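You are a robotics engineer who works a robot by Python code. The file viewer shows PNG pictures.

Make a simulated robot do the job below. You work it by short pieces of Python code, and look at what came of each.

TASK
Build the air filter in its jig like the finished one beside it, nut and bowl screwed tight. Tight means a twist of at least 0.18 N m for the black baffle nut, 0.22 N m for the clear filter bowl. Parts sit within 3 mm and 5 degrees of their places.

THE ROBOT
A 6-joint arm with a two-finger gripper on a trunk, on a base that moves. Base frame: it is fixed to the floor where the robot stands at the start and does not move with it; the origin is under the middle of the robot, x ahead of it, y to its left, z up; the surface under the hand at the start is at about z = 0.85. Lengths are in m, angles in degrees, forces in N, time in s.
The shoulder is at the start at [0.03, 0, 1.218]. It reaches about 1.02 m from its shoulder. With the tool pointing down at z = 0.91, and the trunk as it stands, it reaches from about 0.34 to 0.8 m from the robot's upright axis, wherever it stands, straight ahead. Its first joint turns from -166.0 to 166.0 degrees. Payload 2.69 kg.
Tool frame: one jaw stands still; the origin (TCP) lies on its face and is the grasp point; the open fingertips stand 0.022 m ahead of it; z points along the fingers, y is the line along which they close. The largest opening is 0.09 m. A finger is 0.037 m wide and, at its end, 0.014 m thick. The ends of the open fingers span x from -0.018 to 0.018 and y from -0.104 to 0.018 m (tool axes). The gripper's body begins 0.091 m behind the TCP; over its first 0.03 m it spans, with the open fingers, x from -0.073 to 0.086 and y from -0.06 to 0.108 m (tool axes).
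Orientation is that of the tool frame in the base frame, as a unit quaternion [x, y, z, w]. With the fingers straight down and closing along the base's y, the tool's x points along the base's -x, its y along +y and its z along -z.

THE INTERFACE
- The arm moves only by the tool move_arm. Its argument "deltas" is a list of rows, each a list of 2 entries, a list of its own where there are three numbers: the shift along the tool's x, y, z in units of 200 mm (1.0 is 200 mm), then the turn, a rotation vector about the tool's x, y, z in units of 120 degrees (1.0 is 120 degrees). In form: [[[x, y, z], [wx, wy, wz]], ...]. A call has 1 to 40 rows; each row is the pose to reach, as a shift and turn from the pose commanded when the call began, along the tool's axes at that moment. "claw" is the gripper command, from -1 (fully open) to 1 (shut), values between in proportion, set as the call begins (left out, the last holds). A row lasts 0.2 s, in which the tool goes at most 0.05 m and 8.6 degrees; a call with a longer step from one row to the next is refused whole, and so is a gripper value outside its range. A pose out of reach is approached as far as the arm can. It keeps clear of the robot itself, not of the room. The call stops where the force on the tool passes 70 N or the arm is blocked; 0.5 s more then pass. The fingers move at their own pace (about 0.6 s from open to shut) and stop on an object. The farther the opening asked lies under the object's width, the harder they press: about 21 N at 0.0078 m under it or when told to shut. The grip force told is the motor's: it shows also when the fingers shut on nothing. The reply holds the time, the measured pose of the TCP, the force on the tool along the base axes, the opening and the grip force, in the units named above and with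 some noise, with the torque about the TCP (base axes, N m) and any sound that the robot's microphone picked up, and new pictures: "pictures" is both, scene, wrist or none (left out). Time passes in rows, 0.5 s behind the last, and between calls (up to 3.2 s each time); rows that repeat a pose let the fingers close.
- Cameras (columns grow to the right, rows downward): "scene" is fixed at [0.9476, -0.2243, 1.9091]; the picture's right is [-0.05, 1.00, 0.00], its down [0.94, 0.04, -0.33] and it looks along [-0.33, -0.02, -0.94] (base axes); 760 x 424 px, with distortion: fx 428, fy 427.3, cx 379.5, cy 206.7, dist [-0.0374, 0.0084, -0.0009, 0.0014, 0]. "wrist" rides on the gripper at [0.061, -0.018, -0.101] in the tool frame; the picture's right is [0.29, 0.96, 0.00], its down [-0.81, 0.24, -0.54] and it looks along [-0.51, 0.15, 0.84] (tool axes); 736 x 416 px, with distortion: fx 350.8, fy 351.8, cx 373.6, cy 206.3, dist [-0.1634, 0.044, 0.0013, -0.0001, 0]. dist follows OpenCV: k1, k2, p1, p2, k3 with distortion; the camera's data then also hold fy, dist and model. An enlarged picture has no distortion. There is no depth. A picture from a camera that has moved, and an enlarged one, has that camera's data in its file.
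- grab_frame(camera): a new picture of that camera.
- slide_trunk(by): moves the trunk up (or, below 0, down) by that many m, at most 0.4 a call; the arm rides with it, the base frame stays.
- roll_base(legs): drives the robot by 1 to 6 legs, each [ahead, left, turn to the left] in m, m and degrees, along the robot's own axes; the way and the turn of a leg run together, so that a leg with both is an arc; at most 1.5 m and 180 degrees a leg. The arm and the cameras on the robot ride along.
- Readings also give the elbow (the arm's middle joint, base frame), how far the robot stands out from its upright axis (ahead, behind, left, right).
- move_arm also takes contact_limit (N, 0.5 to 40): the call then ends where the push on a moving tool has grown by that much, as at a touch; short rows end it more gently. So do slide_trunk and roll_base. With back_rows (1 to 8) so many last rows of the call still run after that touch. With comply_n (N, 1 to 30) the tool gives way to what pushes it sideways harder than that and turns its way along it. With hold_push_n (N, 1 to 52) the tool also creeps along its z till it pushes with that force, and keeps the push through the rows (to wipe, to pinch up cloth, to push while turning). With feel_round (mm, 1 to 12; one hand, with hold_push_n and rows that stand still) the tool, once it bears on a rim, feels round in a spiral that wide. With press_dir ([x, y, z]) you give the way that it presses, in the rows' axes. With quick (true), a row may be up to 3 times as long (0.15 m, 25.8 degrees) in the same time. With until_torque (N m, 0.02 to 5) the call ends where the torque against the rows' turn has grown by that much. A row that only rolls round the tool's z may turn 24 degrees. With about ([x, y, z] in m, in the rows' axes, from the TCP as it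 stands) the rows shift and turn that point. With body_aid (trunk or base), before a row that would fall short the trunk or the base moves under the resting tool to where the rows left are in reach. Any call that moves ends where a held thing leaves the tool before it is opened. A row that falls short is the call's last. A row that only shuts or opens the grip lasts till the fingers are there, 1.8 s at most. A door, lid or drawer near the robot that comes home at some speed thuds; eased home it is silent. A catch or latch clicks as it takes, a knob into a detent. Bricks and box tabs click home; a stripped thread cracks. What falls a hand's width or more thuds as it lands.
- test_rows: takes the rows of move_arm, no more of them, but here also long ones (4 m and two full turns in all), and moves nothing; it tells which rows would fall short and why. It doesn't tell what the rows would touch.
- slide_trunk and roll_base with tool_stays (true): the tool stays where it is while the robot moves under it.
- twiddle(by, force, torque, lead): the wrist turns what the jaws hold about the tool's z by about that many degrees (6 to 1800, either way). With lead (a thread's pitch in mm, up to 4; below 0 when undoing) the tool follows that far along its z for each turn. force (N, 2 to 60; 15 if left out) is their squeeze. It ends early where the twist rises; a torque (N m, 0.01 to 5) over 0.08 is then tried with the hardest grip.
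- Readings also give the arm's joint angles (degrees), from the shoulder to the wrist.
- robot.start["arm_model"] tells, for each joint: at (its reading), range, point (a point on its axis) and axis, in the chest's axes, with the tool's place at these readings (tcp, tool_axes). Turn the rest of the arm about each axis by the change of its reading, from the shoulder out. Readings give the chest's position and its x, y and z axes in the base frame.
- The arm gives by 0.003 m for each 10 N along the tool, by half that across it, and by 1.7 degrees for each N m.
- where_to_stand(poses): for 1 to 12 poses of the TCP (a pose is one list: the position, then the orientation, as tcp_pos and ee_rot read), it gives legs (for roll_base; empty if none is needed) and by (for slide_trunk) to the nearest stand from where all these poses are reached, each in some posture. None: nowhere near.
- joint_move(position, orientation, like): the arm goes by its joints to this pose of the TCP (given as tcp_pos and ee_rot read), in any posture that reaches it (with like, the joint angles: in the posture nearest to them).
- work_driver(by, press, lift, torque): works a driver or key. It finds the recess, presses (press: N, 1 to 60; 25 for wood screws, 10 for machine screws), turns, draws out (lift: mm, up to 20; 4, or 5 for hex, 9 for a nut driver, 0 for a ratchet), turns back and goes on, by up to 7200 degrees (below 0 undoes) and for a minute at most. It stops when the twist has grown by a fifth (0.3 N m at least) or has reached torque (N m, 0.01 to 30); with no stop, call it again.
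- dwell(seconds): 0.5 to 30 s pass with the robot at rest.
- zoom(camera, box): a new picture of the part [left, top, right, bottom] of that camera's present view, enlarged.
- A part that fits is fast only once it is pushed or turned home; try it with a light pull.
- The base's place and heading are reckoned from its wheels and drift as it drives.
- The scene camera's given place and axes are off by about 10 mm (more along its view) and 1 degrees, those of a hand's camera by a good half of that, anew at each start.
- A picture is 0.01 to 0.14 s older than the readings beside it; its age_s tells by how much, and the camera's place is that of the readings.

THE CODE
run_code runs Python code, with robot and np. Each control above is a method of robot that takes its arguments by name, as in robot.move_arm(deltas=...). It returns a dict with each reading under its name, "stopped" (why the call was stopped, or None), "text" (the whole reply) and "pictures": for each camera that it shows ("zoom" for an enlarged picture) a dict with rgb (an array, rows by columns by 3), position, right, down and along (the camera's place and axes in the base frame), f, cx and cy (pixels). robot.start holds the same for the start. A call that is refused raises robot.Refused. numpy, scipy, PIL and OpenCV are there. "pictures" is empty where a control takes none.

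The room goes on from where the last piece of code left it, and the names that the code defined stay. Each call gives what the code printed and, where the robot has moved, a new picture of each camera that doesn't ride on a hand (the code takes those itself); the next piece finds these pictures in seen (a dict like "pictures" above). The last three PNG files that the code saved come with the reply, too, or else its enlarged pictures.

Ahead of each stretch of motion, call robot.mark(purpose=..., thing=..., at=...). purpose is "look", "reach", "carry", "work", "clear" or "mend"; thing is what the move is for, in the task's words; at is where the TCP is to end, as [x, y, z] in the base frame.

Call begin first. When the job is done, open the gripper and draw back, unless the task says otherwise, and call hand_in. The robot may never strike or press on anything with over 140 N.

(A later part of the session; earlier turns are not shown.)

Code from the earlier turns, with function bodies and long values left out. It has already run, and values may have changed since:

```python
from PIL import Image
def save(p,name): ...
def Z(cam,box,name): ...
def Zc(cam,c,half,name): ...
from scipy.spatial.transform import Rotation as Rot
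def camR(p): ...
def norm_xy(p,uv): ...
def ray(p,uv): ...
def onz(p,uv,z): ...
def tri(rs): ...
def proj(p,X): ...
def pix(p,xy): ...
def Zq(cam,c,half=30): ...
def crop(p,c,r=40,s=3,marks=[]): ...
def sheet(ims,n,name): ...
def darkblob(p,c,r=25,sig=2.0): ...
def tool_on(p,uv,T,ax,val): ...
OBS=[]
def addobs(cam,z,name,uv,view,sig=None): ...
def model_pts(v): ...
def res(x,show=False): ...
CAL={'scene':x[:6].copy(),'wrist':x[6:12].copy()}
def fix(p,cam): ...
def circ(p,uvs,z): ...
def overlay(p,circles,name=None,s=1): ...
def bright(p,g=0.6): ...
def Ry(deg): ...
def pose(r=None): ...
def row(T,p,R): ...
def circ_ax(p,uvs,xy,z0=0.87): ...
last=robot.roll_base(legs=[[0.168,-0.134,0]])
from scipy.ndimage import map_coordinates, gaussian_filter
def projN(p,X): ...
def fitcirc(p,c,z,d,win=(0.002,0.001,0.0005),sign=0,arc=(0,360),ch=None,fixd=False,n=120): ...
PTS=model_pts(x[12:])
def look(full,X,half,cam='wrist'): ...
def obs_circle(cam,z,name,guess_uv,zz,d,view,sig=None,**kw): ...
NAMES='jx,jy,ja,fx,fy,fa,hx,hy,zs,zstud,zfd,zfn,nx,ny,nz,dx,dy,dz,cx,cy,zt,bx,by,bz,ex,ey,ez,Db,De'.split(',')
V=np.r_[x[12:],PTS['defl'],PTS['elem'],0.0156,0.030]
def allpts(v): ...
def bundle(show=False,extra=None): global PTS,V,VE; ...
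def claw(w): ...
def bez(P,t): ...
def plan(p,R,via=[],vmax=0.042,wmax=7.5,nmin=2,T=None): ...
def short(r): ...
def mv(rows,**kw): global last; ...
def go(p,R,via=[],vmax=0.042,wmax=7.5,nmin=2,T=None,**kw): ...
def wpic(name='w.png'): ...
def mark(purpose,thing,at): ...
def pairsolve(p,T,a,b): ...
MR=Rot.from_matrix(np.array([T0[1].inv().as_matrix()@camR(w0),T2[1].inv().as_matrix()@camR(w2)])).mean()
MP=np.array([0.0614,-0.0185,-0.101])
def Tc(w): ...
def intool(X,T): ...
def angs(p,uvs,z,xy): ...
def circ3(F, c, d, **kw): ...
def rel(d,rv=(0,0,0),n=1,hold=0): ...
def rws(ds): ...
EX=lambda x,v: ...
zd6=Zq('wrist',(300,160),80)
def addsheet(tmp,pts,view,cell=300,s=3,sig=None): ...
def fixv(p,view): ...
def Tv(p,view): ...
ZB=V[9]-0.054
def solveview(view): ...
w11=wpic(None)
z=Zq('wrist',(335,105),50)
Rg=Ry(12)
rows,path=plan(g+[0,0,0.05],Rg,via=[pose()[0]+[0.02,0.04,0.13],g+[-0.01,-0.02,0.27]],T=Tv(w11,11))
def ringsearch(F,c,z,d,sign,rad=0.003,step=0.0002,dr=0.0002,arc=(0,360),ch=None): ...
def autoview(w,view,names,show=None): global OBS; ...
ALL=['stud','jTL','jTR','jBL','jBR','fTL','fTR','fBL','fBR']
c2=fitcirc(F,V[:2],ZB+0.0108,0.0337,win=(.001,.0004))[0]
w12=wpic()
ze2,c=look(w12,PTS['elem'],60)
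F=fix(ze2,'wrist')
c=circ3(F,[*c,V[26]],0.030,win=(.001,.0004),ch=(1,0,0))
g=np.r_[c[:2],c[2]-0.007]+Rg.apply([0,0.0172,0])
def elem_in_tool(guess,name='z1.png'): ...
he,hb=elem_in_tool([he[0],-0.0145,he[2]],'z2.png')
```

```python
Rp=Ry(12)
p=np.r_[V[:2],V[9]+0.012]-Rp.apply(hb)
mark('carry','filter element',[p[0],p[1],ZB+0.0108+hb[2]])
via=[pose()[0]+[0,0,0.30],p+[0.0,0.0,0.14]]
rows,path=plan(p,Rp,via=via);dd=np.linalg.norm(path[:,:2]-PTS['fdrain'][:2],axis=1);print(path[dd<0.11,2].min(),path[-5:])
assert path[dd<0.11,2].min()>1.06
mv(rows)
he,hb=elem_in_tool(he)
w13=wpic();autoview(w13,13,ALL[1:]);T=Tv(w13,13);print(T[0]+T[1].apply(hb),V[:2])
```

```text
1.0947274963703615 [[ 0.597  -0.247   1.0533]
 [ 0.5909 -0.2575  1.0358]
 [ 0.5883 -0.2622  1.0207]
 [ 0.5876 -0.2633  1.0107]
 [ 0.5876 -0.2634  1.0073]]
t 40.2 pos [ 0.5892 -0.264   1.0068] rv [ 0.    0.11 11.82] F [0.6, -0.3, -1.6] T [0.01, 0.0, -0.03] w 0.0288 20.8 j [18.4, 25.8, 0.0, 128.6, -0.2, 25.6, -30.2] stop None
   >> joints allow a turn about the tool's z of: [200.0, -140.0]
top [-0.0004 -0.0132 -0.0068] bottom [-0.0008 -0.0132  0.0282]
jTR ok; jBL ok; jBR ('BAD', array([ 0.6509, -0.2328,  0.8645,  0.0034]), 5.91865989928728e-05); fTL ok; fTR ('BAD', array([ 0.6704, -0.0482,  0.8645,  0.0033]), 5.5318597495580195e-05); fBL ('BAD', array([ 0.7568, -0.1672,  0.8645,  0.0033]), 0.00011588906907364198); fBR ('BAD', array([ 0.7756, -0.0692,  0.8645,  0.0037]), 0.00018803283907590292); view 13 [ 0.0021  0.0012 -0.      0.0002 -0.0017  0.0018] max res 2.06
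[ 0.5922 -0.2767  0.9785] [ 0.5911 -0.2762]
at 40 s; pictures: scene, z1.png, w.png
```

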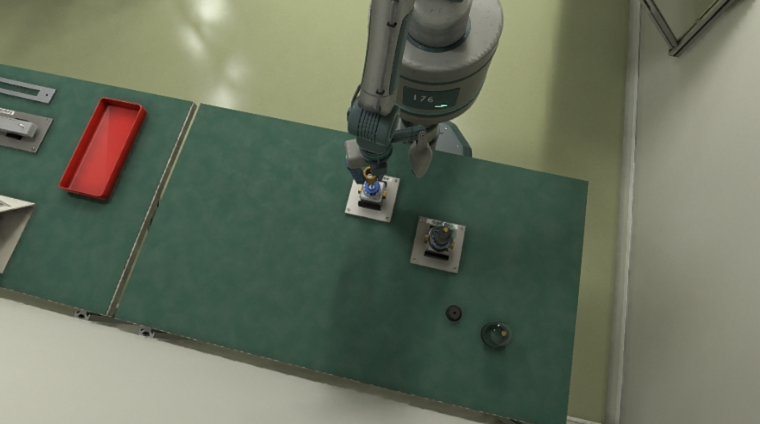

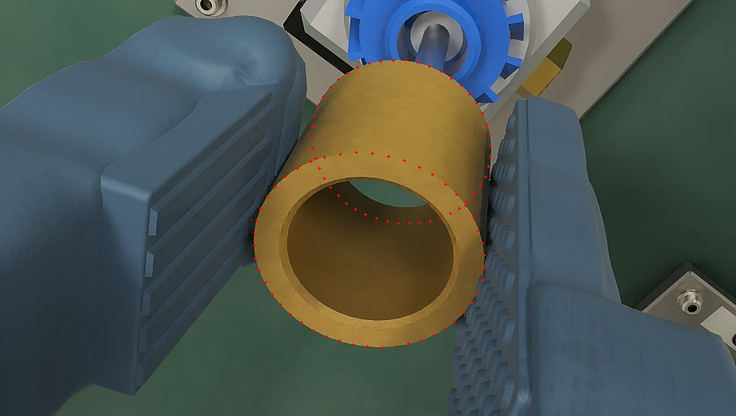

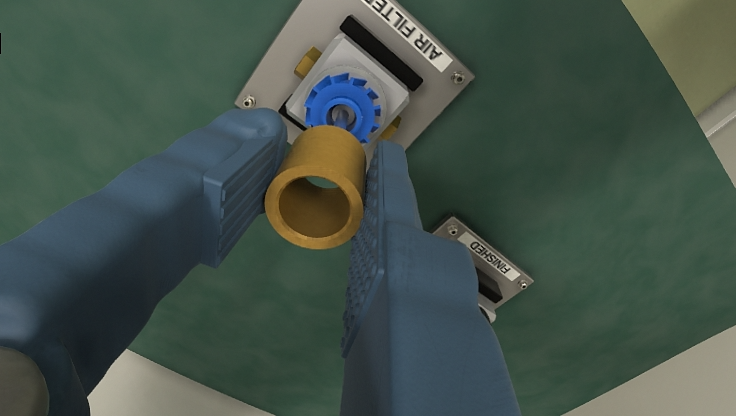

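```python
def t2c(X,c=None):
    c=CAL['wrist'] if c is None else c;return Rot.from_rotvec(c[3:]).inv().apply(MR.inv().apply(np.array(X)-MP)-c[:3])
def c2t(P,c=None):
    c=CAL['wrist'] if c is None else c;return MP+MR.apply(c[:3]+Rot.from_rotvec(c[3:]).apply(P))
heC,hbC=t2c(he),t2c(hb)
EX=lambda x,v:[(v[20]-0.8498)/0.0008,(v[23]-v[20]-0.017)/0.0004,(c2t(heC,x[6:12])[1]+0.0144)/0.0005,(c2t(hbC,x[6:12])[1]+0.0144)/0.0005]
if len(V)==29: V=np.r_[V,0.5906,-0.2764,0.93];NAMES+=['djx','djy','djz']
def allpts(v):
    P=model_pts(v);P['defl']=v[21:24].copy();P['elem']=v[24:27].copy();P['dj']=v[29:32].copy();return P
PTS=allpts(V)
obs_circle('wrist',z,'dj',proj(fixv(z,11),PTS['dj']),0.93,0.0156,11,win=(.0005,.0003),arc=(-120,120))
z13,_=look(w13,PTS['dj'],45)
im=obs_circle('wrist',z13,'dj',proj(fixv(z13,13),PTS['dj']),0.93,0.0156,13,win=(.0005,.0003),arc=(60,320));Image.fromarray(im).save('z1.png')
zz,_=look(w13,PTS['fTR'],45);addobs('wrist',zz,'fTR',proj(fix(zz,'wrist'),[0.6704,-0.0482,0.8645]),13)
bundle(True,EX);ZB=V[9]-0.054;he,hb=c2t(heC),c2t(hbC);T=Tv(w13,13);print(he,hb,T[0]+T[1].apply(hb),PTS['dj'])
```

```text
dj wrist [ 0.5892 -0.2771  0.93    0.0156] 2.192670152698431e-05
dj wrist [ 0.588  -0.278   0.93    0.0156] 1.1231140500658418e-05
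scene 0 fnut [ 1.2167 -1.6266]
cost 49.35262472780622 146
wrist [ 0.0043  0.0006  0.0069  0.0062 -0.004  -0.0126] [0.0004 0.001  0.0009 0.0007 0.0009 0.0012]
scene [-0.008   0.0144 -0.0039 -0.0228 -0.0097  0.0111]
jx 0.5911±0.8; jy -0.2780±0.5; ja -0.1872±1.3; fx 0.7149±0.9; fy -0.1080±0.5; fa -0.1871±1.3; hx 0.0530±0.1; hy 0.0510±0.1; zs 0.8645±0.9; zstud 0.9672±0.9; zfd 1.0009±0.9; zfn 0.9733±0.9; nx 0.8826±1.1; ny -0.0701±0.6; nz 0.8671±0.9; dx 0.9289±1.1; dy 0.0224±0.7; dz 0.9511±0.9; cx 0.5280±1.1; cy 0.2919±0.8; zt 0.8500±0.8; bx 0.7999±1.0; by -0.5855±0.7; bz 0.8670±0.9; ex 0.8205±1.1; ey 0.1180±0.6; ez 0.8847±1.0; Db 0.0156±0.1; De 0.0301±0.1; djx 0.5908±0.8; djy -0.2784±0.5; djz 0.9292±1.1
0 [-0.0011 -0.0005  0.0004  0.0001 -0.0006 -0.0026]
1 [-0.0011  0.0001 -0.0008 -0.0001  0.0013  0.0001]
2 [ 0.0009 -0.      0.0001 -0.0001 -0.0007  0.0002]
3 [ 0.0004 -0.0007  0.0003 -0.0004 -0.0003 -0.0001]
4 [-0.001  -0.0001 -0.0001 -0.      0.0005 -0.0002]
7 [-0.0001  0.0001  0.0001  0.0004  0.0009 -0.0003]
8 [-0.0005 -0.0004  0.0001  0.0002  0.     -0.0012]
9 [ 0.0002 -0.0006  0.0003 -0.0003  0.0005  0.0005]
10 [-0.0008  0.0008 -0.0004 -0.0008  0.0004  0.0001]
11 [ 0.0008  0.0005 -0.0001  0.0006 -0.0014 -0.0003]
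12 [ 0.0001 -0.0003 -0.     -0.0002 -0.     -0.0001]
13 [ 0.001   0.0005  0.      0.     -0.0004  0.0015]
[-0.0014 -0.0145 -0.0071] [-0.0018 -0.0144  0.0279] [ 0.5923 -0.2785  0.9788] [ 0.5908 -0.2784  0.9292]
at 40 s; pictures: z1.png
```

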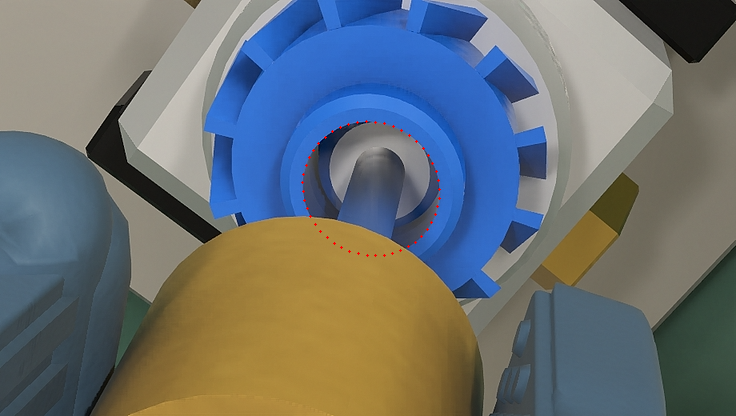

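```python
ZB=0.9126
p=PTS['dj']+[0,0,0.005]-T[1].apply(hb)
go(p,T[1],via=[p+[0,0,0.03]],vmax=0.014,T=T)
w14=wpic();autoview(w14,14,['jTR','jBL','fTL','fTR','jTL']);T=Tv(w14,14)
d=intool(PTS['dj']-[0,0,0.0062],T)-hb;print(d)
z=Zq('wrist',(320,150),70);F=fixv(z,14)
overlay(F,[(*(PTS['dj']-[0,0,0.0062]),0.0338),(*(T[0]+T[1].apply(hb)),0.03),(*PTS['stud'],0.0039)],'z1.png');
```

```text
t 41.6 pos [ 0.5869 -0.2646  0.9616] rv [ 0.11 -0.23 11.82] F [-0.2, -0.2, 0.1] T [0.02, -0.01, -0.02] w 0.0288 21.1 j [18.5, 31.8, 0.0, 129.0, 0.4, 18.9, -31.1] stop None
   >> joints allow a turn about the tool's z of: [200.0, -140.0]
jTR ok; jBL ('BAD', array([ 0.6327, -0.3408,  0.8645,  0.0036]), 0.00010273270715297454); fTL ('BAD', array([ 0.6503, -0.1459,  0.8645,  0.0031]), 0.00012664951213686552); fTR ok; view 14 [-0.0001 -0.0004  0.0006  0.0005 -0.0004 -0.001 ] max res 0.65
[0.0007 0.     0.011 ]
at 42 s; pictures: scene, w.png, z1.png
```

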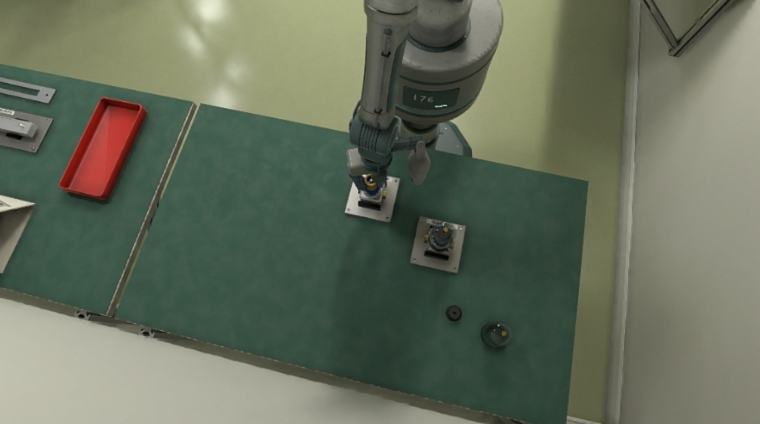

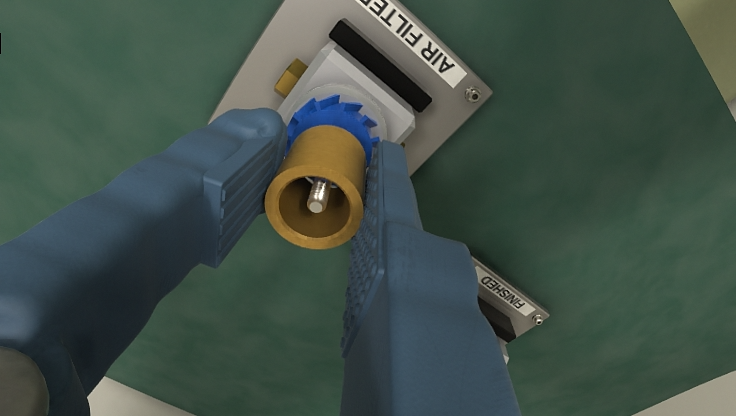

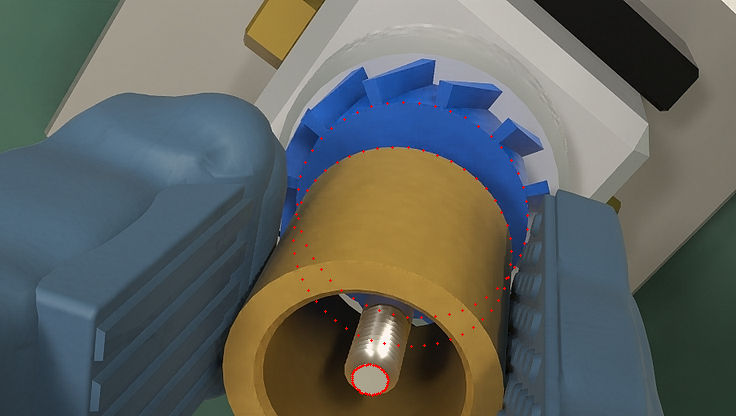

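```python
autoview(w14,14,['jTR','fTR','stud']);T=Tv(w14,14)
d=intool(PTS['dj']-[0,0,0.0062],T)-hb;print(d)
assert np.abs(d[:2]).max()<0.002
mv(rws([[d[0]*min(i/2,1),d[1]*min(i/2,1),(d[2]+0.003)*i/9] for i in range(1,10)]),contact_limit=5)
w15=wpic(None);autoview(w15,15,['jTR','fTR','stud']);T=Tv(w15,15)
he,hb=elem_in_tool(he,None)
d=intool(PTS['dj']-[0,0,0.0062],T)-hb;print(d)
z=Zq('wrist',(320,170),85);F=fixv(z,15)
overlay(F,[(*(PTS['dj']-[0,0,0.0062]),0.0338),(*(T[0]+T[1].apply(hb)),0.03),(*PTS['stud'],0.0039)],'z1.png');
```

```text
jTR ok; fTR ok; stud ok; view 14 [-0.0002 -0.0003  0.0007  0.0001 -0.0006 -0.0009] max res 0.69
[ 0.0007 -0.      0.011 ]
t 44.1 pos [ 0.5879 -0.2637  0.9487] rv [ 0.   -0.11 11.82] F [0.7, 0.2, 1.5] T [-0.03, 0.0, -0.01] w 0.0288 21.0 j [18.5, 33.6, 0.0, 129.0, 0.3, 17.2, -30.9] stop stopped in row 9: the force on the tool changed by as much as was asked; the commanded pose now lies on the row's line, as far along as the tool got
   >> joints allow a turn about the tool's z of: [200.0, -140.0]
   >> stopped in row 9: the force on the tool changed by as much as was asked; the commanded pose now lies on the row's line, as far along as the tool got
jTR ok; fTR ok; stud ok; view 15 [ 0.0007 -0.0018  0.0004 -0.0002  0.0006  0.0005] max res 1.77
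top [-0.0013 -0.0145 -0.0073] bottom [-0.0018 -0.0144  0.0277]
[ 0.0003 -0.0003 -0.0006]
at 44 s; pictures: scene, z1.png
```

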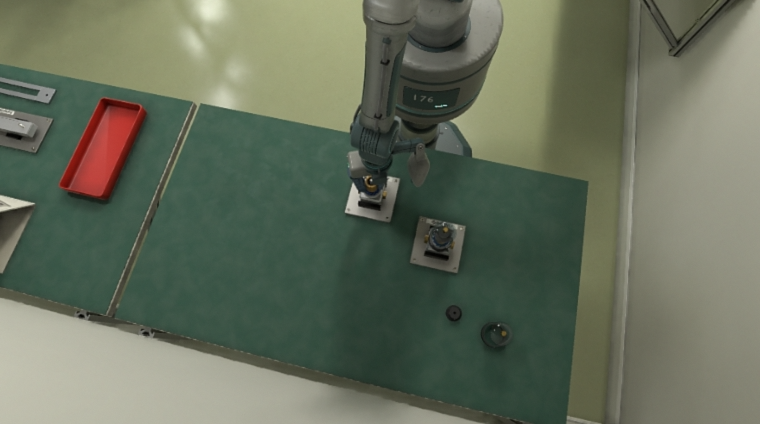

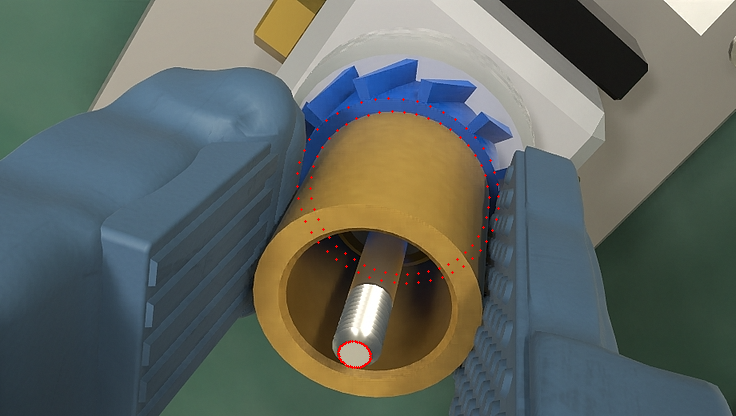

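```python
mark('clear','filter element',pose()[0]+[0,0,0.06])
mv(rws([[0,0,0],[0,0.001,0],[0,0.0028,-0.001],[0,0.003,-0.008],[0,0.003,-0.022],[0,0.003,-0.042],[0,0.003,-0.06]]),claw=claw(0.040))
w16=wpic(None);autoview(w16,16,['stud','jTR','jBL','fTL','fTR'])
z=Zq('wrist',(335,125),50);F=fixv(z,16)
ej=circ3(F,[*PTS['dj'][:2],0.9576],0.0301,win=(.001,.0004),ch=(1,0,0));print('element top',ej,V[:2])
overlay(F,[(*ej,0.0301)],'z2.png');
Rg=Ry(30)
g=np.r_[PTS['nut'][:2],0.877]+Rg.apply([0,0.0134+0.002,0])
via=[pose()[0]+[0.02,0.0,0.11],g+[-0.01,-0.02,0.22]]
rows,path=plan(g+[0,0,0.035],Rg,via=via,T=Tv(w16,16));dd=np.linalg.norm(path[:,:2]-PTS['fdrain'][:2],axis=1);print(np.c_[path,dd])
assert path[dd<0.10,2].min()>1.04
mark('reach','black baffle nut',g)
mv(rows)
w17=wpic();zn2,c=look(w17,PTS['nut']-[0,0,0.008],55);F=fix(zn2,'wrist')
c=ringsearch(F,PTS['nut'],V[14],0.0066,1);cn=fitcirc(F,c,V[14],0.0066,win=(.0005,.0003),sign=1)[0];print(cn,PTS['nut'],intool(cn[:3],Tc(w17)))
overlay(bright(F),[cn],'z1.png');
```

```text
t 46.2 pos [ 0.5851 -0.2615  1.0089] rv [ 0.   -0.11 11.82] F [0.9, 0.4, -0.3] T [0.02, 0.01, 0.02] w 0.0396 0.0 j [18.2, 25.1, 0.0, 129.2, 0.2, 25.5, -30.6] stop None
   >> joints allow a turn about the tool's z of: [200.0, -140.0]
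stud ok; jTR ok; jBL ('BAD', array([ 0.6328, -0.3378,  0.8645,  0.0033]), 8.367059405988396e-05); fTL ok; fTR ok; view 16 [ 0.0002 -0.0002  0.0009  0.0006 -0.0003  0.0014] max res 0.86
element top [ 0.5911 -0.2788  0.9565] [ 0.5911 -0.278 ]
[[ 0.5861 -0.2617  1.0145  0.2006]
 [ 0.5904 -0.2602  1.0267  0.1966]
 [ 0.6013 -0.2546  1.043   0.1855]
 [ 0.62   -0.2435  1.0582  0.1655]
 [ 0.645  -0.2276  1.0692  0.1385]
 [ 0.6742 -0.208   1.075   0.108 ]
 [ 0.7059 -0.1863  1.0753  0.0788]
 [ 0.7384 -0.1633  1.0701  0.0601]
 [ 0.7704 -0.1404  1.0595  0.0642]
 [ 0.8    -0.1185  1.0436  0.0858]
 [ 0.8259 -0.099   1.0229  0.1114]
 [ 0.8464 -0.0829  0.9987  0.1339]
 [ 0.8607 -0.071   0.973   0.1504]
 [ 0.8691 -0.0634  0.949   0.1605]
 [ 0.8731 -0.0592  0.9294  0.1656]
 [ 0.8746 -0.0573  0.9166  0.1675]
 [ 0.8749 -0.0568  0.912   0.168 ]]
t 50.6 pos [ 0.8759 -0.0563  0.9115] rv [ 0.    0.12 30.16] F [-0.3, 1.3, -0.6] T [-0.03, -0.02, -0.03] w 0.0396 0.1 j [-6.7, 61.6, 0.0, 70.8, -0.2, 47.6, -23.6] stop None
   >> joints allow a turn about the tool's z of: [190.0, -140.0]
[ 0.8814 -0.0697  0.8671  0.0067] [ 0.8826 -0.0701  0.8671] [ 0.0004 -0.016   0.0457]
at 51 s; pictures: scene, z2.png, w.png, z1.png
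```

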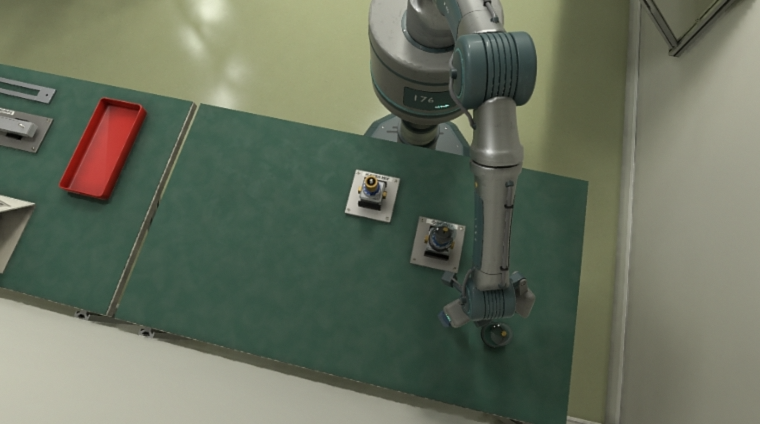

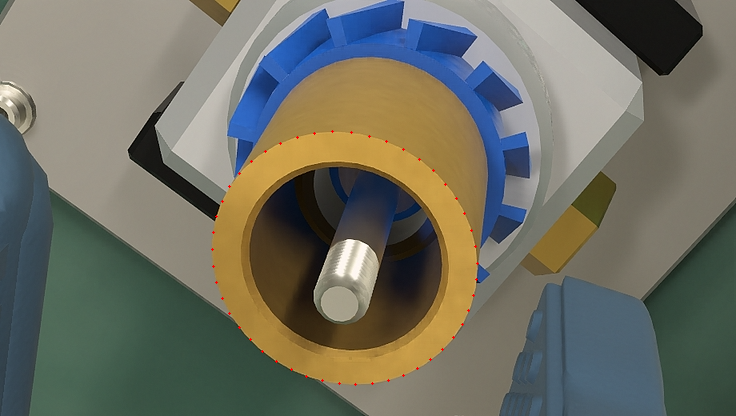

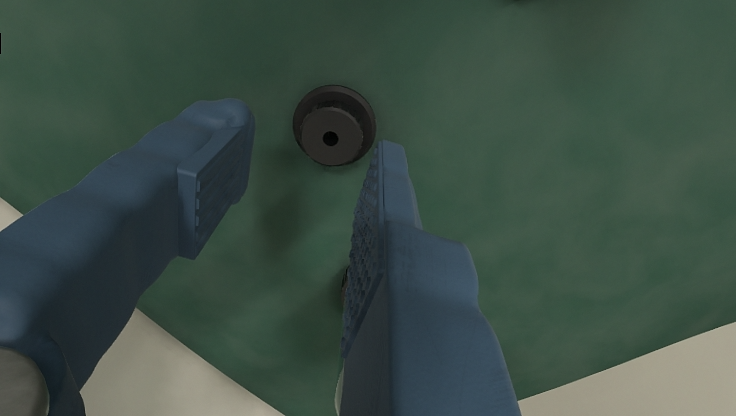

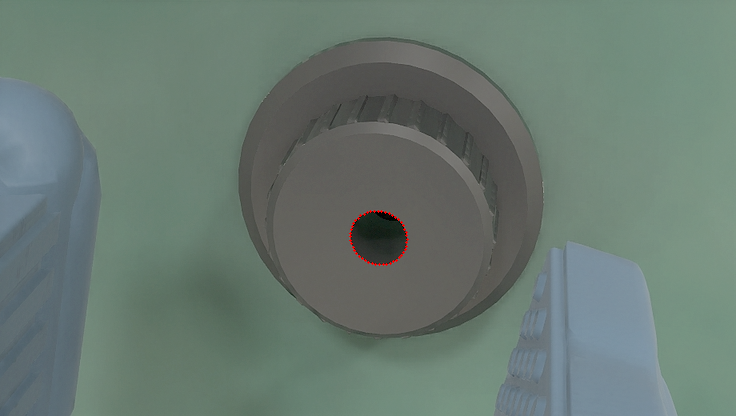

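```python
print('flange top',circ_ax(F,[(251,185),(300,91),(385,62),(490,110),(528,205),(510,270)],cn[:2]))
print('flange rim',circ_ax(F,[(238,185),(290,73),(385,41),(500,88),(542,195),(520,270)],cn[:2]))
print('knob base',circ_ax(F,[(340,103),(378,95),(410,98),(455,117)],cn[:2]))
print('knob top ch',circ_ax(F,[(268,215),(300,150),(378,122),(455,150),(495,230)],cn[:2]))
print(fitcirc(F,cn,V[14],0.0247,win=(.0005,.0003)))
Fd=fix(zd6,'wrist');Td=Tc(zd6)
print('near outline')
for uv in [(210,87),(290,87),(325,98),(345,125),(353,150),(352,190)]:
    print(uv,[tool_on(Fd,uv,Td,0,h)[1:] for h in (0.016,0.013,0.010)])
print('far outline')
for uv in [(338,260),(330,295),(318,322),(303,344),(283,348)]:
    print(uv,[tool_on(Fd,uv,Td,0,h)[1:] for h in (-0.016,-0.013,-0.010)])
print(pairsolve(zd6,Td,(317,163),(283,348)))
zm=Zq('wrist',(225,160),70);save(bright(zm),'z1.png')
zs=Zq('scene',(462,305),32);save(bright(zs),'z2.png')
```

```text
flange top [0.8553 0.035 ]
flange rim [0.8524 0.0389]
knob base [0.8541 0.027 ]
knob top ch [0.8654 0.0269]
(array([ 0.8814, -0.0697,  0.8671,  0.025 ]), 1.2936478796230812e-05)
near outline
(210, 87) [array([-0.0479,  0.01  ]), array([-0.0504,  0.0175]), array([-0.0528,  0.0249])]
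(290, 87) [array([-0.0402,  0.0181]), array([-0.0421,  0.0261]), array([-0.044 ,  0.0341])]
(325, 98) [array([-0.0354,  0.0178]), array([-0.037 ,  0.0258]), array([-0.0385,  0.0338])]
(345, 125) [array([-0.031 ,  0.0105]), array([-0.0322,  0.018 ]), array([-0.0335,  0.0255])]
(353, 150) [array([-0.0283,  0.0035]), array([-0.0294,  0.0104]), array([-0.0305,  0.0174])]
(352, 190) [array([-0.026 , -0.0074]), array([-0.0269, -0.0012]), array([-0.0278,  0.005 ])]
far outline
(338, 260) [array([-0.0318,  0.0312]), array([-0.031 ,  0.0261]), array([-0.0303,  0.021 ])]
(330, 295) [array([-0.0304,  0.02  ]), array([-0.0297,  0.0153]), array([-0.029 ,  0.0107])]
(318, 322) [array([-0.0302,  0.0119]), array([-0.0295,  0.0076]), array([-0.0288,  0.0033])]
(303, 344) [array([-0.0307,  0.0056]), array([-0.03  ,  0.0015]), array([-0.0293, -0.0025])]
(283, 348) [array([-0.033 ,  0.0035]), array([-0.0322, -0.0004]), array([-0.0314, -0.0044])]
(array([ 0.0141, -0.0321,  0.001 ]), array([-2.2, -0.4,  2.6,  0.4]))
at 51 s; pictures: z1.png, z2.png
```

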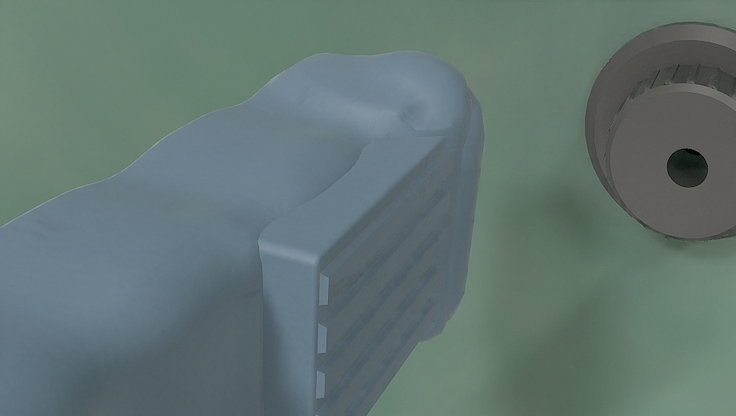

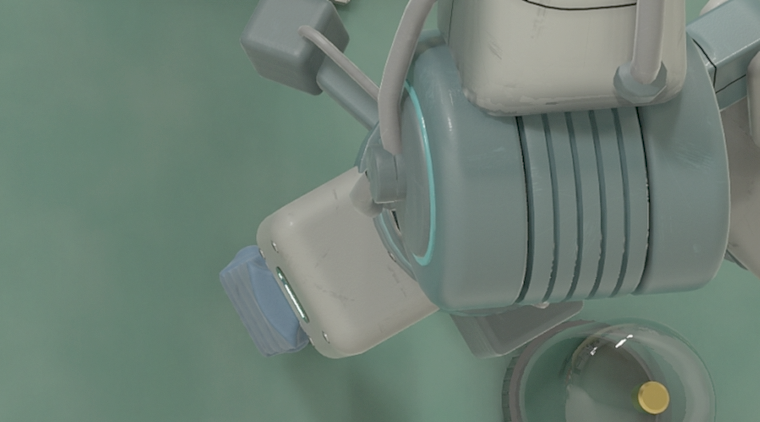

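```python
g=np.r_[cn[:2],V[14]+0.0103]+Rg.apply([0,0.0135+0.0017,0])
go(g,Rg,via=[g+[0,0,0.025]],vmax=0.008,T=Tc(w17),contact_limit=4)
def nut_in_tool(guess,name='z1.png',w=None):
    w=w or wpic(None);T=Tc(w);X=T[0]+T[1].apply(guess);z,_=look(w,X-[0,0,0.008],65);F=fix(z,'wrist')
    c=ringsearch(F,X,X[2],0.0067,0);h=fitcirc(F,c,X[2],0.0067,win=(.0003,.0002))[0]
    c=circ3(F,h[:3],0.025,win=(.0005,.0003),sign=0)
    az=np.degrees(np.arctan2(*(F['position']-c)[1::-1]))
    b=fitcirc(F,c,c[2]-0.0118,0.035,win=(.0008,.0004),fixd=True,arc=np.array([-80,80])+az)[0]
    overlay(bright(F),[(*c,0.025),h,b],name);print('hole',intool(h[:3],T),h[3],'top',intool(c,T),'flange',intool(b[:3],T));return intool(c,T),intool(b[:3],T)
hn,hf=nut_in_tool([0,-0.0152,0.0103])
```

```text
t 52.6 pos [ 0.8764 -0.0563  0.8756] rv [ 0.35 -0.12 29.8 ] F [0.2, 0.0, -0.3] T [-0.01, 0.01, 0.0] w 0.0396 0.1 j [-6.5, 64.9, 0.0, 69.9, 0.5, 44.8, -23.8] stop None
   >> joints allow a turn about the tool's z of: [190.0, -140.0]
hole [-0.0002 -0.0151  0.0103] 0.006710260415490962 top [-0.0001 -0.0151  0.0101] flange [ 0.     -0.0152  0.0219]
at 53 s; pictures: scene, z1.png
```

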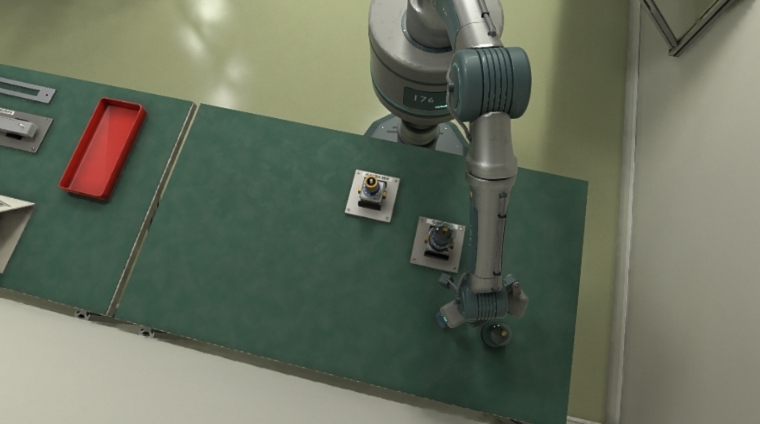

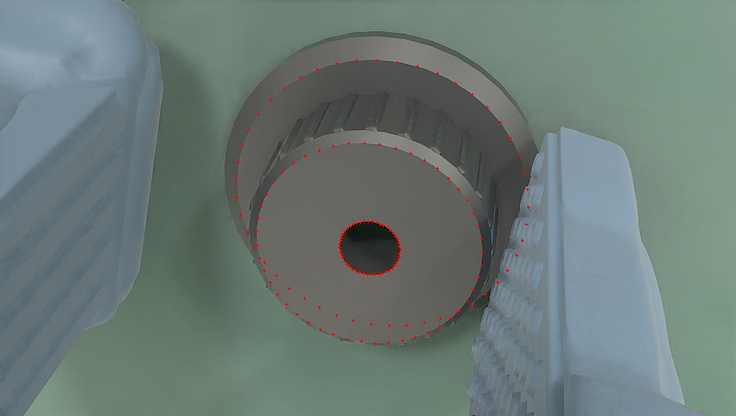

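```python
mv(rws([[0,-0.0016,0.0003]]*3),claw=1)
hn,hf=nut_in_tool([0,-0.013,0.010])
```

```text
t 53.6 pos [ 0.8758 -0.0585  0.8751] rv [ 0.35 -0.12 29.8 ] F [0.5, -0.7, 1.4] T [-0.04, -0.01, 0.01] w 0.0254 20.9 j [-6.4, 65.0, 0.0, 69.8, 0.4, 44.9, -23.8] stop None
   >> mean force: [-0.13, 0.05, 0.46]
   >> joints allow a turn about the tool's z of: [190.0, -140.0]
hole [-0.0005 -0.0128  0.01  ] 0.006723874142996775 top [-0.     -0.0128  0.0091] flange [ 0.0001 -0.013   0.0209]
at 54 s; pictures: scene, z1.png
```

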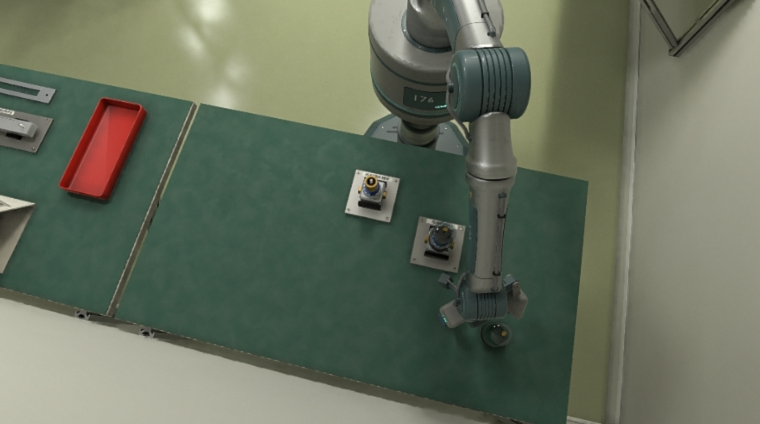

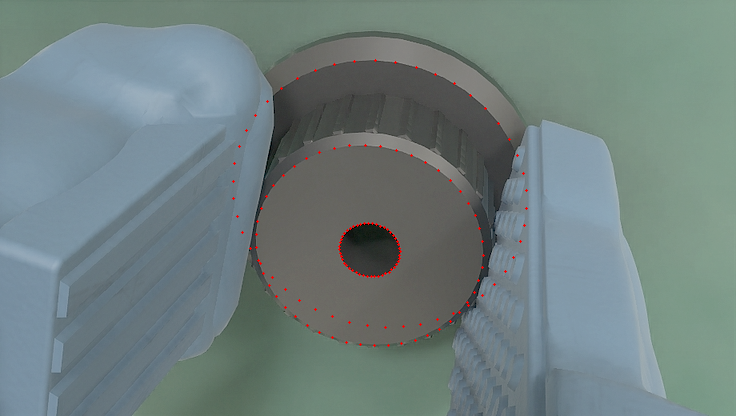

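```python
hn=np.array([-0.0004,-0.0128,0.0098]);hnb=hn+[0,0,0.0171]
Rp=Ry(140)
p=np.r_[V[:2],V[9]+0.010]-Rp.apply(hnb)
mark('carry','black baffle nut',p-[0,0,0.012])
via=[pose()[0]+[0,0,0.30],p+[0.03,0.02,0.13]]
rows,path=plan(p,Rp,via=via);dd=np.linalg.norm(path[:,:2]-PTS['fdrain'][:2],axis=1);print(path[dd<0.11,2].min(),path[-5:])
assert path[dd<0.11,2].min()>1.05
print(robot.test_rows(deltas=rows)['text'])
mv(rows)
w18=wpic();a,b=nut_in_tool(hn,w=w18)
autoview(w18,18,ALL[1:]);T=Tv(w18,18);print(T[0]+T[1].apply(hnb),PTS['stud'])
```

```text
1.0699740593351998 [[ 0.6003 -0.2755  1.0426]
 [ 0.5915 -0.2821  1.0276]
 [ 0.5864 -0.2858  1.0152]
 [ 0.5839 -0.2875  1.007 ]
 [ 0.5832 -0.288   1.0041]]
every row is in reach
t 59.2 pos [ 0.5825 -0.2869  1.004 ] rv [ -0.15   0.15 140.01] F [-1.2, 0.5, -0.6] T [-0.02, 0.04, -0.04] w 0.0254 20.5 j [21.7, 26.3, 0.0, 128.2, 0.0, 25.2, -161.9] stop None
   >> joints allow a turn about the tool's z of: [330.0, -10.0]
hole [-0.0003 -0.0128  0.0098] 0.0067065841849403155 top [ 0.0002 -0.0128  0.0086] flange [ 0.0002 -0.013   0.0204]
jTL ok; jTR ('BAD', array([ 0.5508, -0.217 ,  0.8645,  0.0038]), 7.73044080051564e-05); jBR ok; fTL ok; fTR ok; view 18 [ 0.0007 -0.0021  0.0006 -0.001  -0.0007 -0.0007] max res 2.06
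[ 0.591  -0.2782  0.9774] [ 0.5911 -0.278   0.9672]
at 59 s; pictures: scene, w.png, z1.png
```

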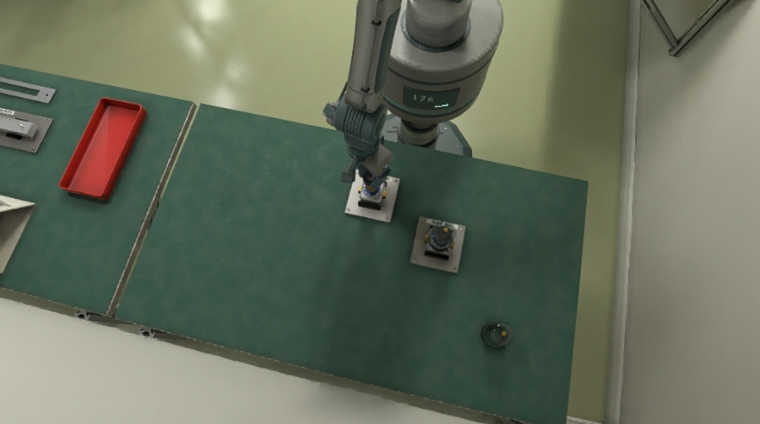

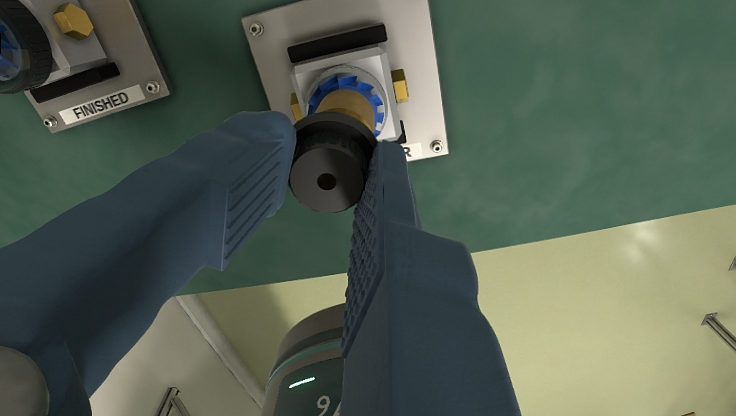

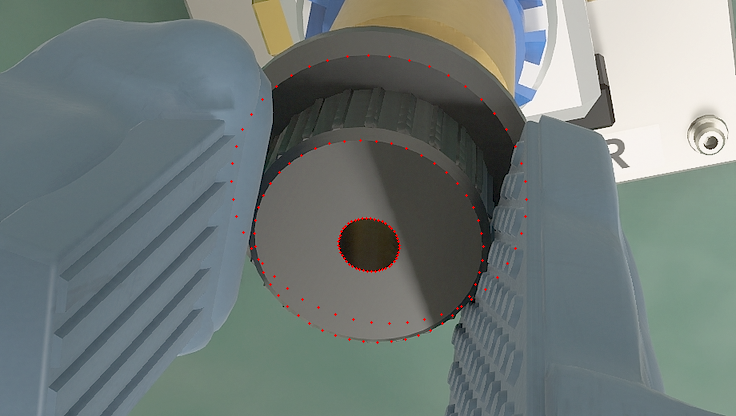

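```python
hn=np.array([-0.0003,-0.0128,0.0098]);hnC=t2c(hn)
addobs('wrist',zn2,'nut',proj(fix(zn2,'wrist'),cn[:3]),17)
bundle(True,EX);hn=c2t(hnC);hnb=hn+[0,0,0.0171];T=Tv(w18,18)
print(hn,T[0]+T[1].apply(hnb),PTS['stud'],intool(PTS['stud'],T)-hnb,T[1].apply([0,0,1]))
z=Zq('wrist',(338,130),70);F=fixv(z,18)
overlay(bright(F),[(*(PTS['dj']-[0,0,0.0062]),0.0338),(*(T[0]+T[1].apply(hn+[0,0,0.0118])),0.035),(*(T[0]+T[1].apply(hn)),0.0067),(*(T[0]+T[1].apply(hnb)),0.039),(*V[:2],ZB,0.0425)],'z1.png');
zs=Zq('scene',(373,182),25);S=fix(zs,'scene');overlay(bright(S),[(*(T[0]+T[1].apply(hnb)),0.039)],'z2.png');
```

```text
scene 0 fnut [ 1.2211 -1.6319]
cost 64.62829726032926 176
wrist [ 0.0047 -0.0001  0.0066  0.0062 -0.0038 -0.0126] [0.0003 0.0006 0.0008 0.0006 0.0008 0.001 ]
scene [-0.0074  0.0138 -0.0028 -0.0227 -0.0097  0.0109]
jx 0.5903±0.3; jy -0.2774±0.3; ja -0.1871±1.1; fx 0.7140±0.4; fy -0.1075±0.3; fa -0.1870±1.2; hx 0.0530±0.1; hy 0.0510±0.1; zs 0.8643±0.9; zstud 0.9669±0.9; zfd 1.0006±0.9; zfn 0.9731±0.9; nx 0.8815±0.5; ny -0.0697±0.5; nz 0.8670±0.9; dx 0.9278±0.6; dy 0.0228±0.6; dz 0.9509±0.9; cx 0.5272±0.7; cy 0.2920±0.7; zt 0.8500±0.8; bx 0.7991±0.5; by -0.5847±0.5; bz 0.8670±0.9; ex 0.8195±0.6; ey 0.1183±0.6; ez 0.8847±1.0; Db 0.0156±0.1; De 0.0300±0.1; djx 0.5901±0.4; djy -0.2779±0.3; djz 0.9289±1.1
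0 [-0.0009 -0.0003  0.0001  0.     -0.0005 -0.0027]
1 [-0.0011  0.0004 -0.0011 -0.0001  0.0012  0.0002]
2 [ 0.0007  0.      0.      0.     -0.0006  0.0001]
3 [ 0.0003 -0.0005  0.0002 -0.0003 -0.0002 -0.0001]
4 [-0.0011  0.0001 -0.0002  0.0001  0.0006 -0.0002]
7 [-0.0002  0.0001 -0.0001  0.0003  0.0011 -0.0003]
8 [-0.0006 -0.0004 -0.0001  0.0002  0.0001 -0.0012]
9 [ 0.     -0.0006  0.0002 -0.0004  0.0006  0.0005]
10 [-0.0009  0.0008 -0.0005 -0.0009  0.0005  0.0001]
11 [ 0.0006  0.0005 -0.0003  0.0005 -0.0013 -0.0003]
12 [-0.0001 -0.     -0.0001 -0.      0.0001 -0.    ]
13 [ 0.0011  0.001  -0.0002  0.0001 -0.0004  0.0015]
14 [-0.0001  0.0002  0.0005  0.0002 -0.0004 -0.0008]
15 [ 0.0007 -0.0012  0.0002 -0.0004  0.0004  0.0004]
16 [ 0.0003  0.0004  0.0006  0.0006 -0.0002  0.0013]
17 [ 0.0007  0.0002  0.0003  0.0001 -0.0005 -0.    ]
18 [-0.0003 -0.0009  0.0004 -0.0005  0.0004 -0.0006]
[ 0.0005 -0.0126  0.0099] [ 0.5904 -0.2777  0.9771] [ 0.5903 -0.2774  0.9669] [-0.0003 -0.0001  0.0102] [ 0.005  -0.0009 -1.    ]
at 59 s; pictures: z1.png, z2.png
```

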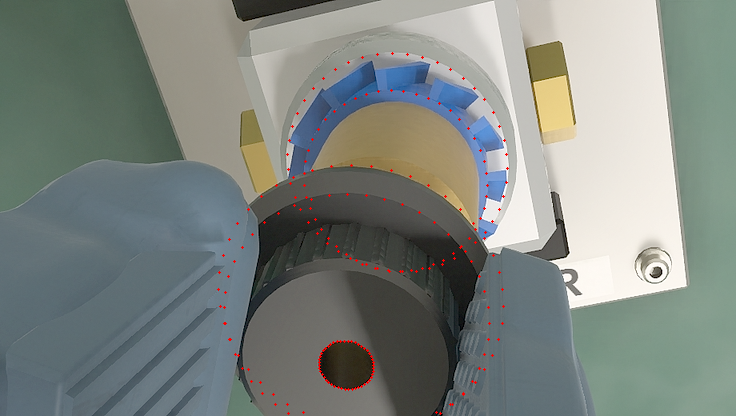

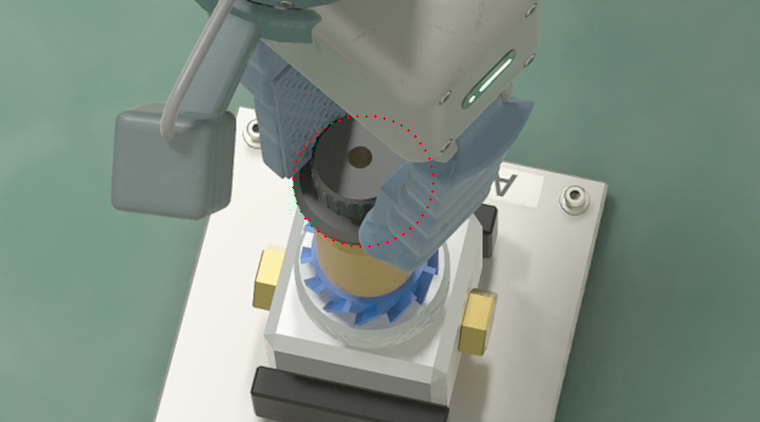

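```python
d=intool(PTS['stud'],T)-hnb
zs_=[0.002,0.005,0.0075]+list(np.arange(0.009,0.0215,0.0012))
mv(rws([[d[0],d[1],zz] for zz in zs_]),contact_limit=4)
VIEW=[18]
def nutstate(name='z1.png',held=True):
    VIEW[0]+=1;v=VIEW[0];w=wpic(None);autoview(w,v,ALL[1:]);T=Tv(w,v)
    z=Zq('wrist',(330,150),75);F=fixv(z,v);X=T[0]+T[1].apply(hn)
    overlay(bright(F),[(*(PTS['dj']-[0,0,0.0062]),0.0338),(*(T[0]+T[1].apply(hn+[0,0,0.0118])),0.035),(*X,0.0067)],name)
    print('nut top',X,'above final',round(X[2]-V[11],4),'axis in tool',intool([*V[:2],X[2]],T),'tool z',T[1].apply([0,0,1]));return T,F
T,F=nutstate()
```

```text
t 62.4 pos [ 0.5826 -0.2871  0.9858] rv [  0.15   0.3  140.12] F [0.0, -0.1, 0.9] T [-0.1, 0.12, -0.01] w 0.0254 20.8 j [21.6, 28.7, 0.0, 128.3, -0.6, 22.9, -161.2] stop stopped in row 14: the force on the tool changed by as much as was asked; the commanded pose now lies on the row's line, as far along as the tool got
   >> joints allow a turn about the tool's z of: [330.0, -10.0]
   >> stopped in row 14: the force on the tool changed by as much as was asked; the commanded pose now lies on the row's line, as far along as the tool got
jTL ok; jTR ('BAD', array([ 0.5506, -0.2143,  0.8643,  0.0032]), 8.45895601036278e-05); jBR ok; fTL ok; fTR ok; view 19 [ 0.      0.0004  0.0007  0.0001  0.0002 -0.0002] max res 0.67
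nut top [ 0.5898 -0.2774  0.9765] above final 0.0034 axis in tool [ 0.0009 -0.0129  0.0099] tool z [ 0.0009 -0.0033 -1.    ]
at 62 s; pictures: scene, z1.png
```

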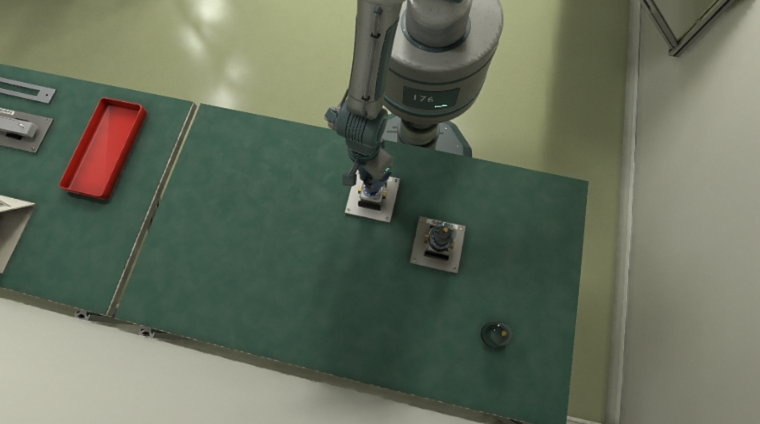

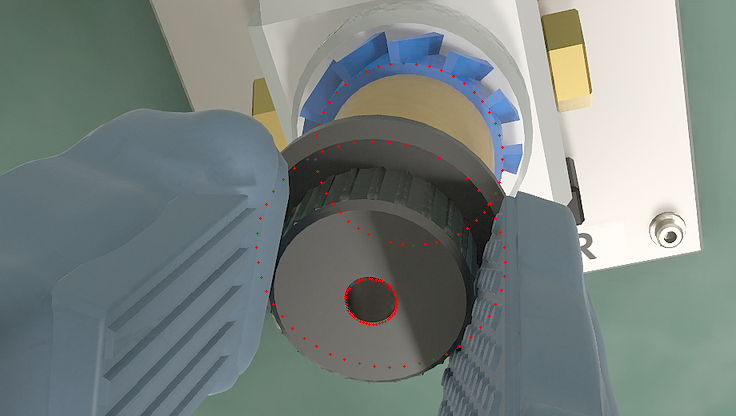

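```python
def turnrows(deg,step,dz=0,ease=True,ax=(0,0,1),pre=None):
    n=int(np.ceil(abs(deg)/step))+(1 if ease else 0);w=np.ones(n)
    if ease and n>2: w[0]=w[-1]=0.5
    u=np.cumsum(w)/w.sum();ax=np.array(ax,float)/np.linalg.norm(ax)
    return [[[0.,0.,float(dz*a/0.2)],list(map(float,ax*deg*a/120))] for a in u]
def yaw(r=None):
    x_=pose(r)[1].apply([-1,0,0]);return np.degrees(np.arctan2(x_[1],x_[0]))
def axtorque(r,h):
    T=pose(r);F=np.array(r.get('mean force',r['force']));return np.array(r['ft_torque'])+np.cross(-T[1].apply(h),F)
def endpos(deg,h):
    T=pose();c=T[0]+T[1].apply(h);return c-(T[1]*Rot.from_euler('z',deg,degrees=True)).apply(h)
ab=[float(hn[0]),float(hn[1]),0.02]
mark('work','black baffle nut',endpos(322,ab))
mv(turnrows(322,8.4),about=ab,hold_push_n=3,until_torque=0.13)
print(axtorque(last,ab));T,F=nutstate()
```

```text
t 70.8 pos [ 0.5913 -0.2905  0.9844] rv [ -0.36   0.36 178.17] F [-1.9, -0.7, 1.2] T [-0.03, 0.02, 0.06] w 0.0254 21.0 j [21.7, 29.4, 0.0, 126.9, -0.1, 23.3, 160.1] stop None
   >> joints allow a turn about the tool's z of: [10.0, -330.0]
[-0.031  -0.0169  0.0369]
jTL ('BAD', array([ 0.5312, -0.3154,  0.8643,  0.003 ]), 0.00010637883883020632); jTR ('BAD', array([ 0.5469, -0.2162,  0.8643,  0.0037]), 0.00010442426350906362); jBL ok; view 20 [ 0.0003 -0.0002  0.     -0.0002 -0.0003  0.0001] max res 0.32
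nut top [ 0.5899 -0.2777  0.975 ] above final 0.0019 axis in tool [ 0.0009 -0.0129  0.0099] tool z [ 0.004  -0.0009 -1.    ]
at 71 s; pictures: scene, z1.png
```

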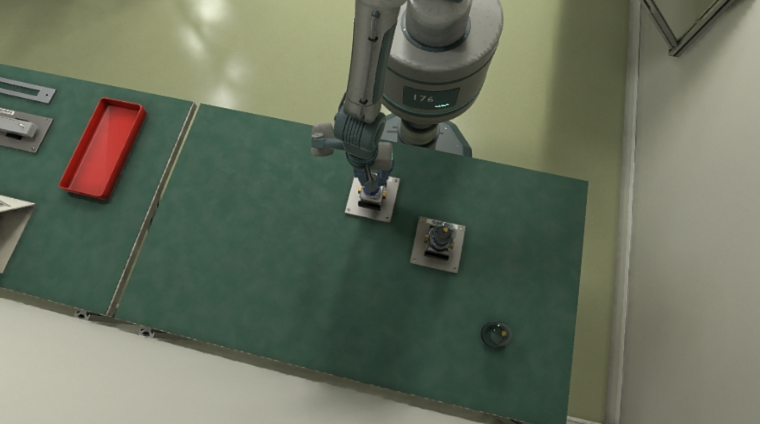

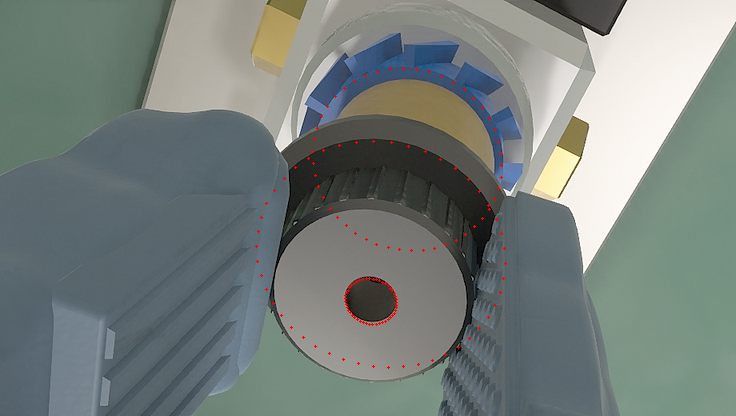

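```python
def rewind(deg,h,off,lift,wopen,step=20):
    a=[float(h[0]),float(h[1]-off),0.0];s=[0.,off/0.2,-lift/0.2]
    rows=[[[0.,0.,0.],[0.,0.,0.]],[[0.,0.4*s[1],0.4*s[2]],[0.,0.,0.]],[s,[0.,0.,0.]]]+[[s,r[1]] for r in turnrows(-deg,step)]
    try: return mv(rows,about=a,claw=claw(wopen))
    except robot.Refused as e:
        print('refused',e);return mv(rows,about=a,claw=claw(wopen),quick=True)
mark('work','black baffle nut',endpos(-322,ab))
rewind(322,ab,0.0035,0.002,0.035)
hn_save=hn.copy();hn=hn+[0,-0.0035,0.002]
T,F=nutstate();a,b=nut_in_tool(hn,'z2.png');hn=hn_save
```

```text
refused row 4 steps farther than a row can; nothing moved
t 75.8 pos [ 0.5812 -0.2904  0.9856] rv [ -0.    -0.15 140.23] F [-0.3, 0.3, -0.3] T [-0.02, -0.03, -0.02] w 0.0349 0.1 j [22.2, 28.7, 0.0, 128.3, 0.6, 22.9, -163.2] stop None
   >> joints allow a turn about the tool's z of: [330.0, -10.0]
jTL ok; jTR ('BAD', array([ 0.5466, -0.2158,  0.8643,  0.0035]), 0.00014300838963670042); jBR ok; fTL ok; fTR ok; view 21 [-0.      0.0001  0.0008  0.0005 -0.      0.0009] max res 0.76
nut top [ 0.5908 -0.2768  0.9747] above final 0.0016 axis in tool [ 0.0005 -0.0153  0.0119] tool z [ 0.003   0.0041 -1.    ]
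hole [-0.0002 -0.0153  0.0119] 0.006777118347374463 top [ 0.0004 -0.0153  0.0109] flange [ 0.0004 -0.0152  0.0227]
at 76 s; pictures: scene, z1.png, z2.png
```

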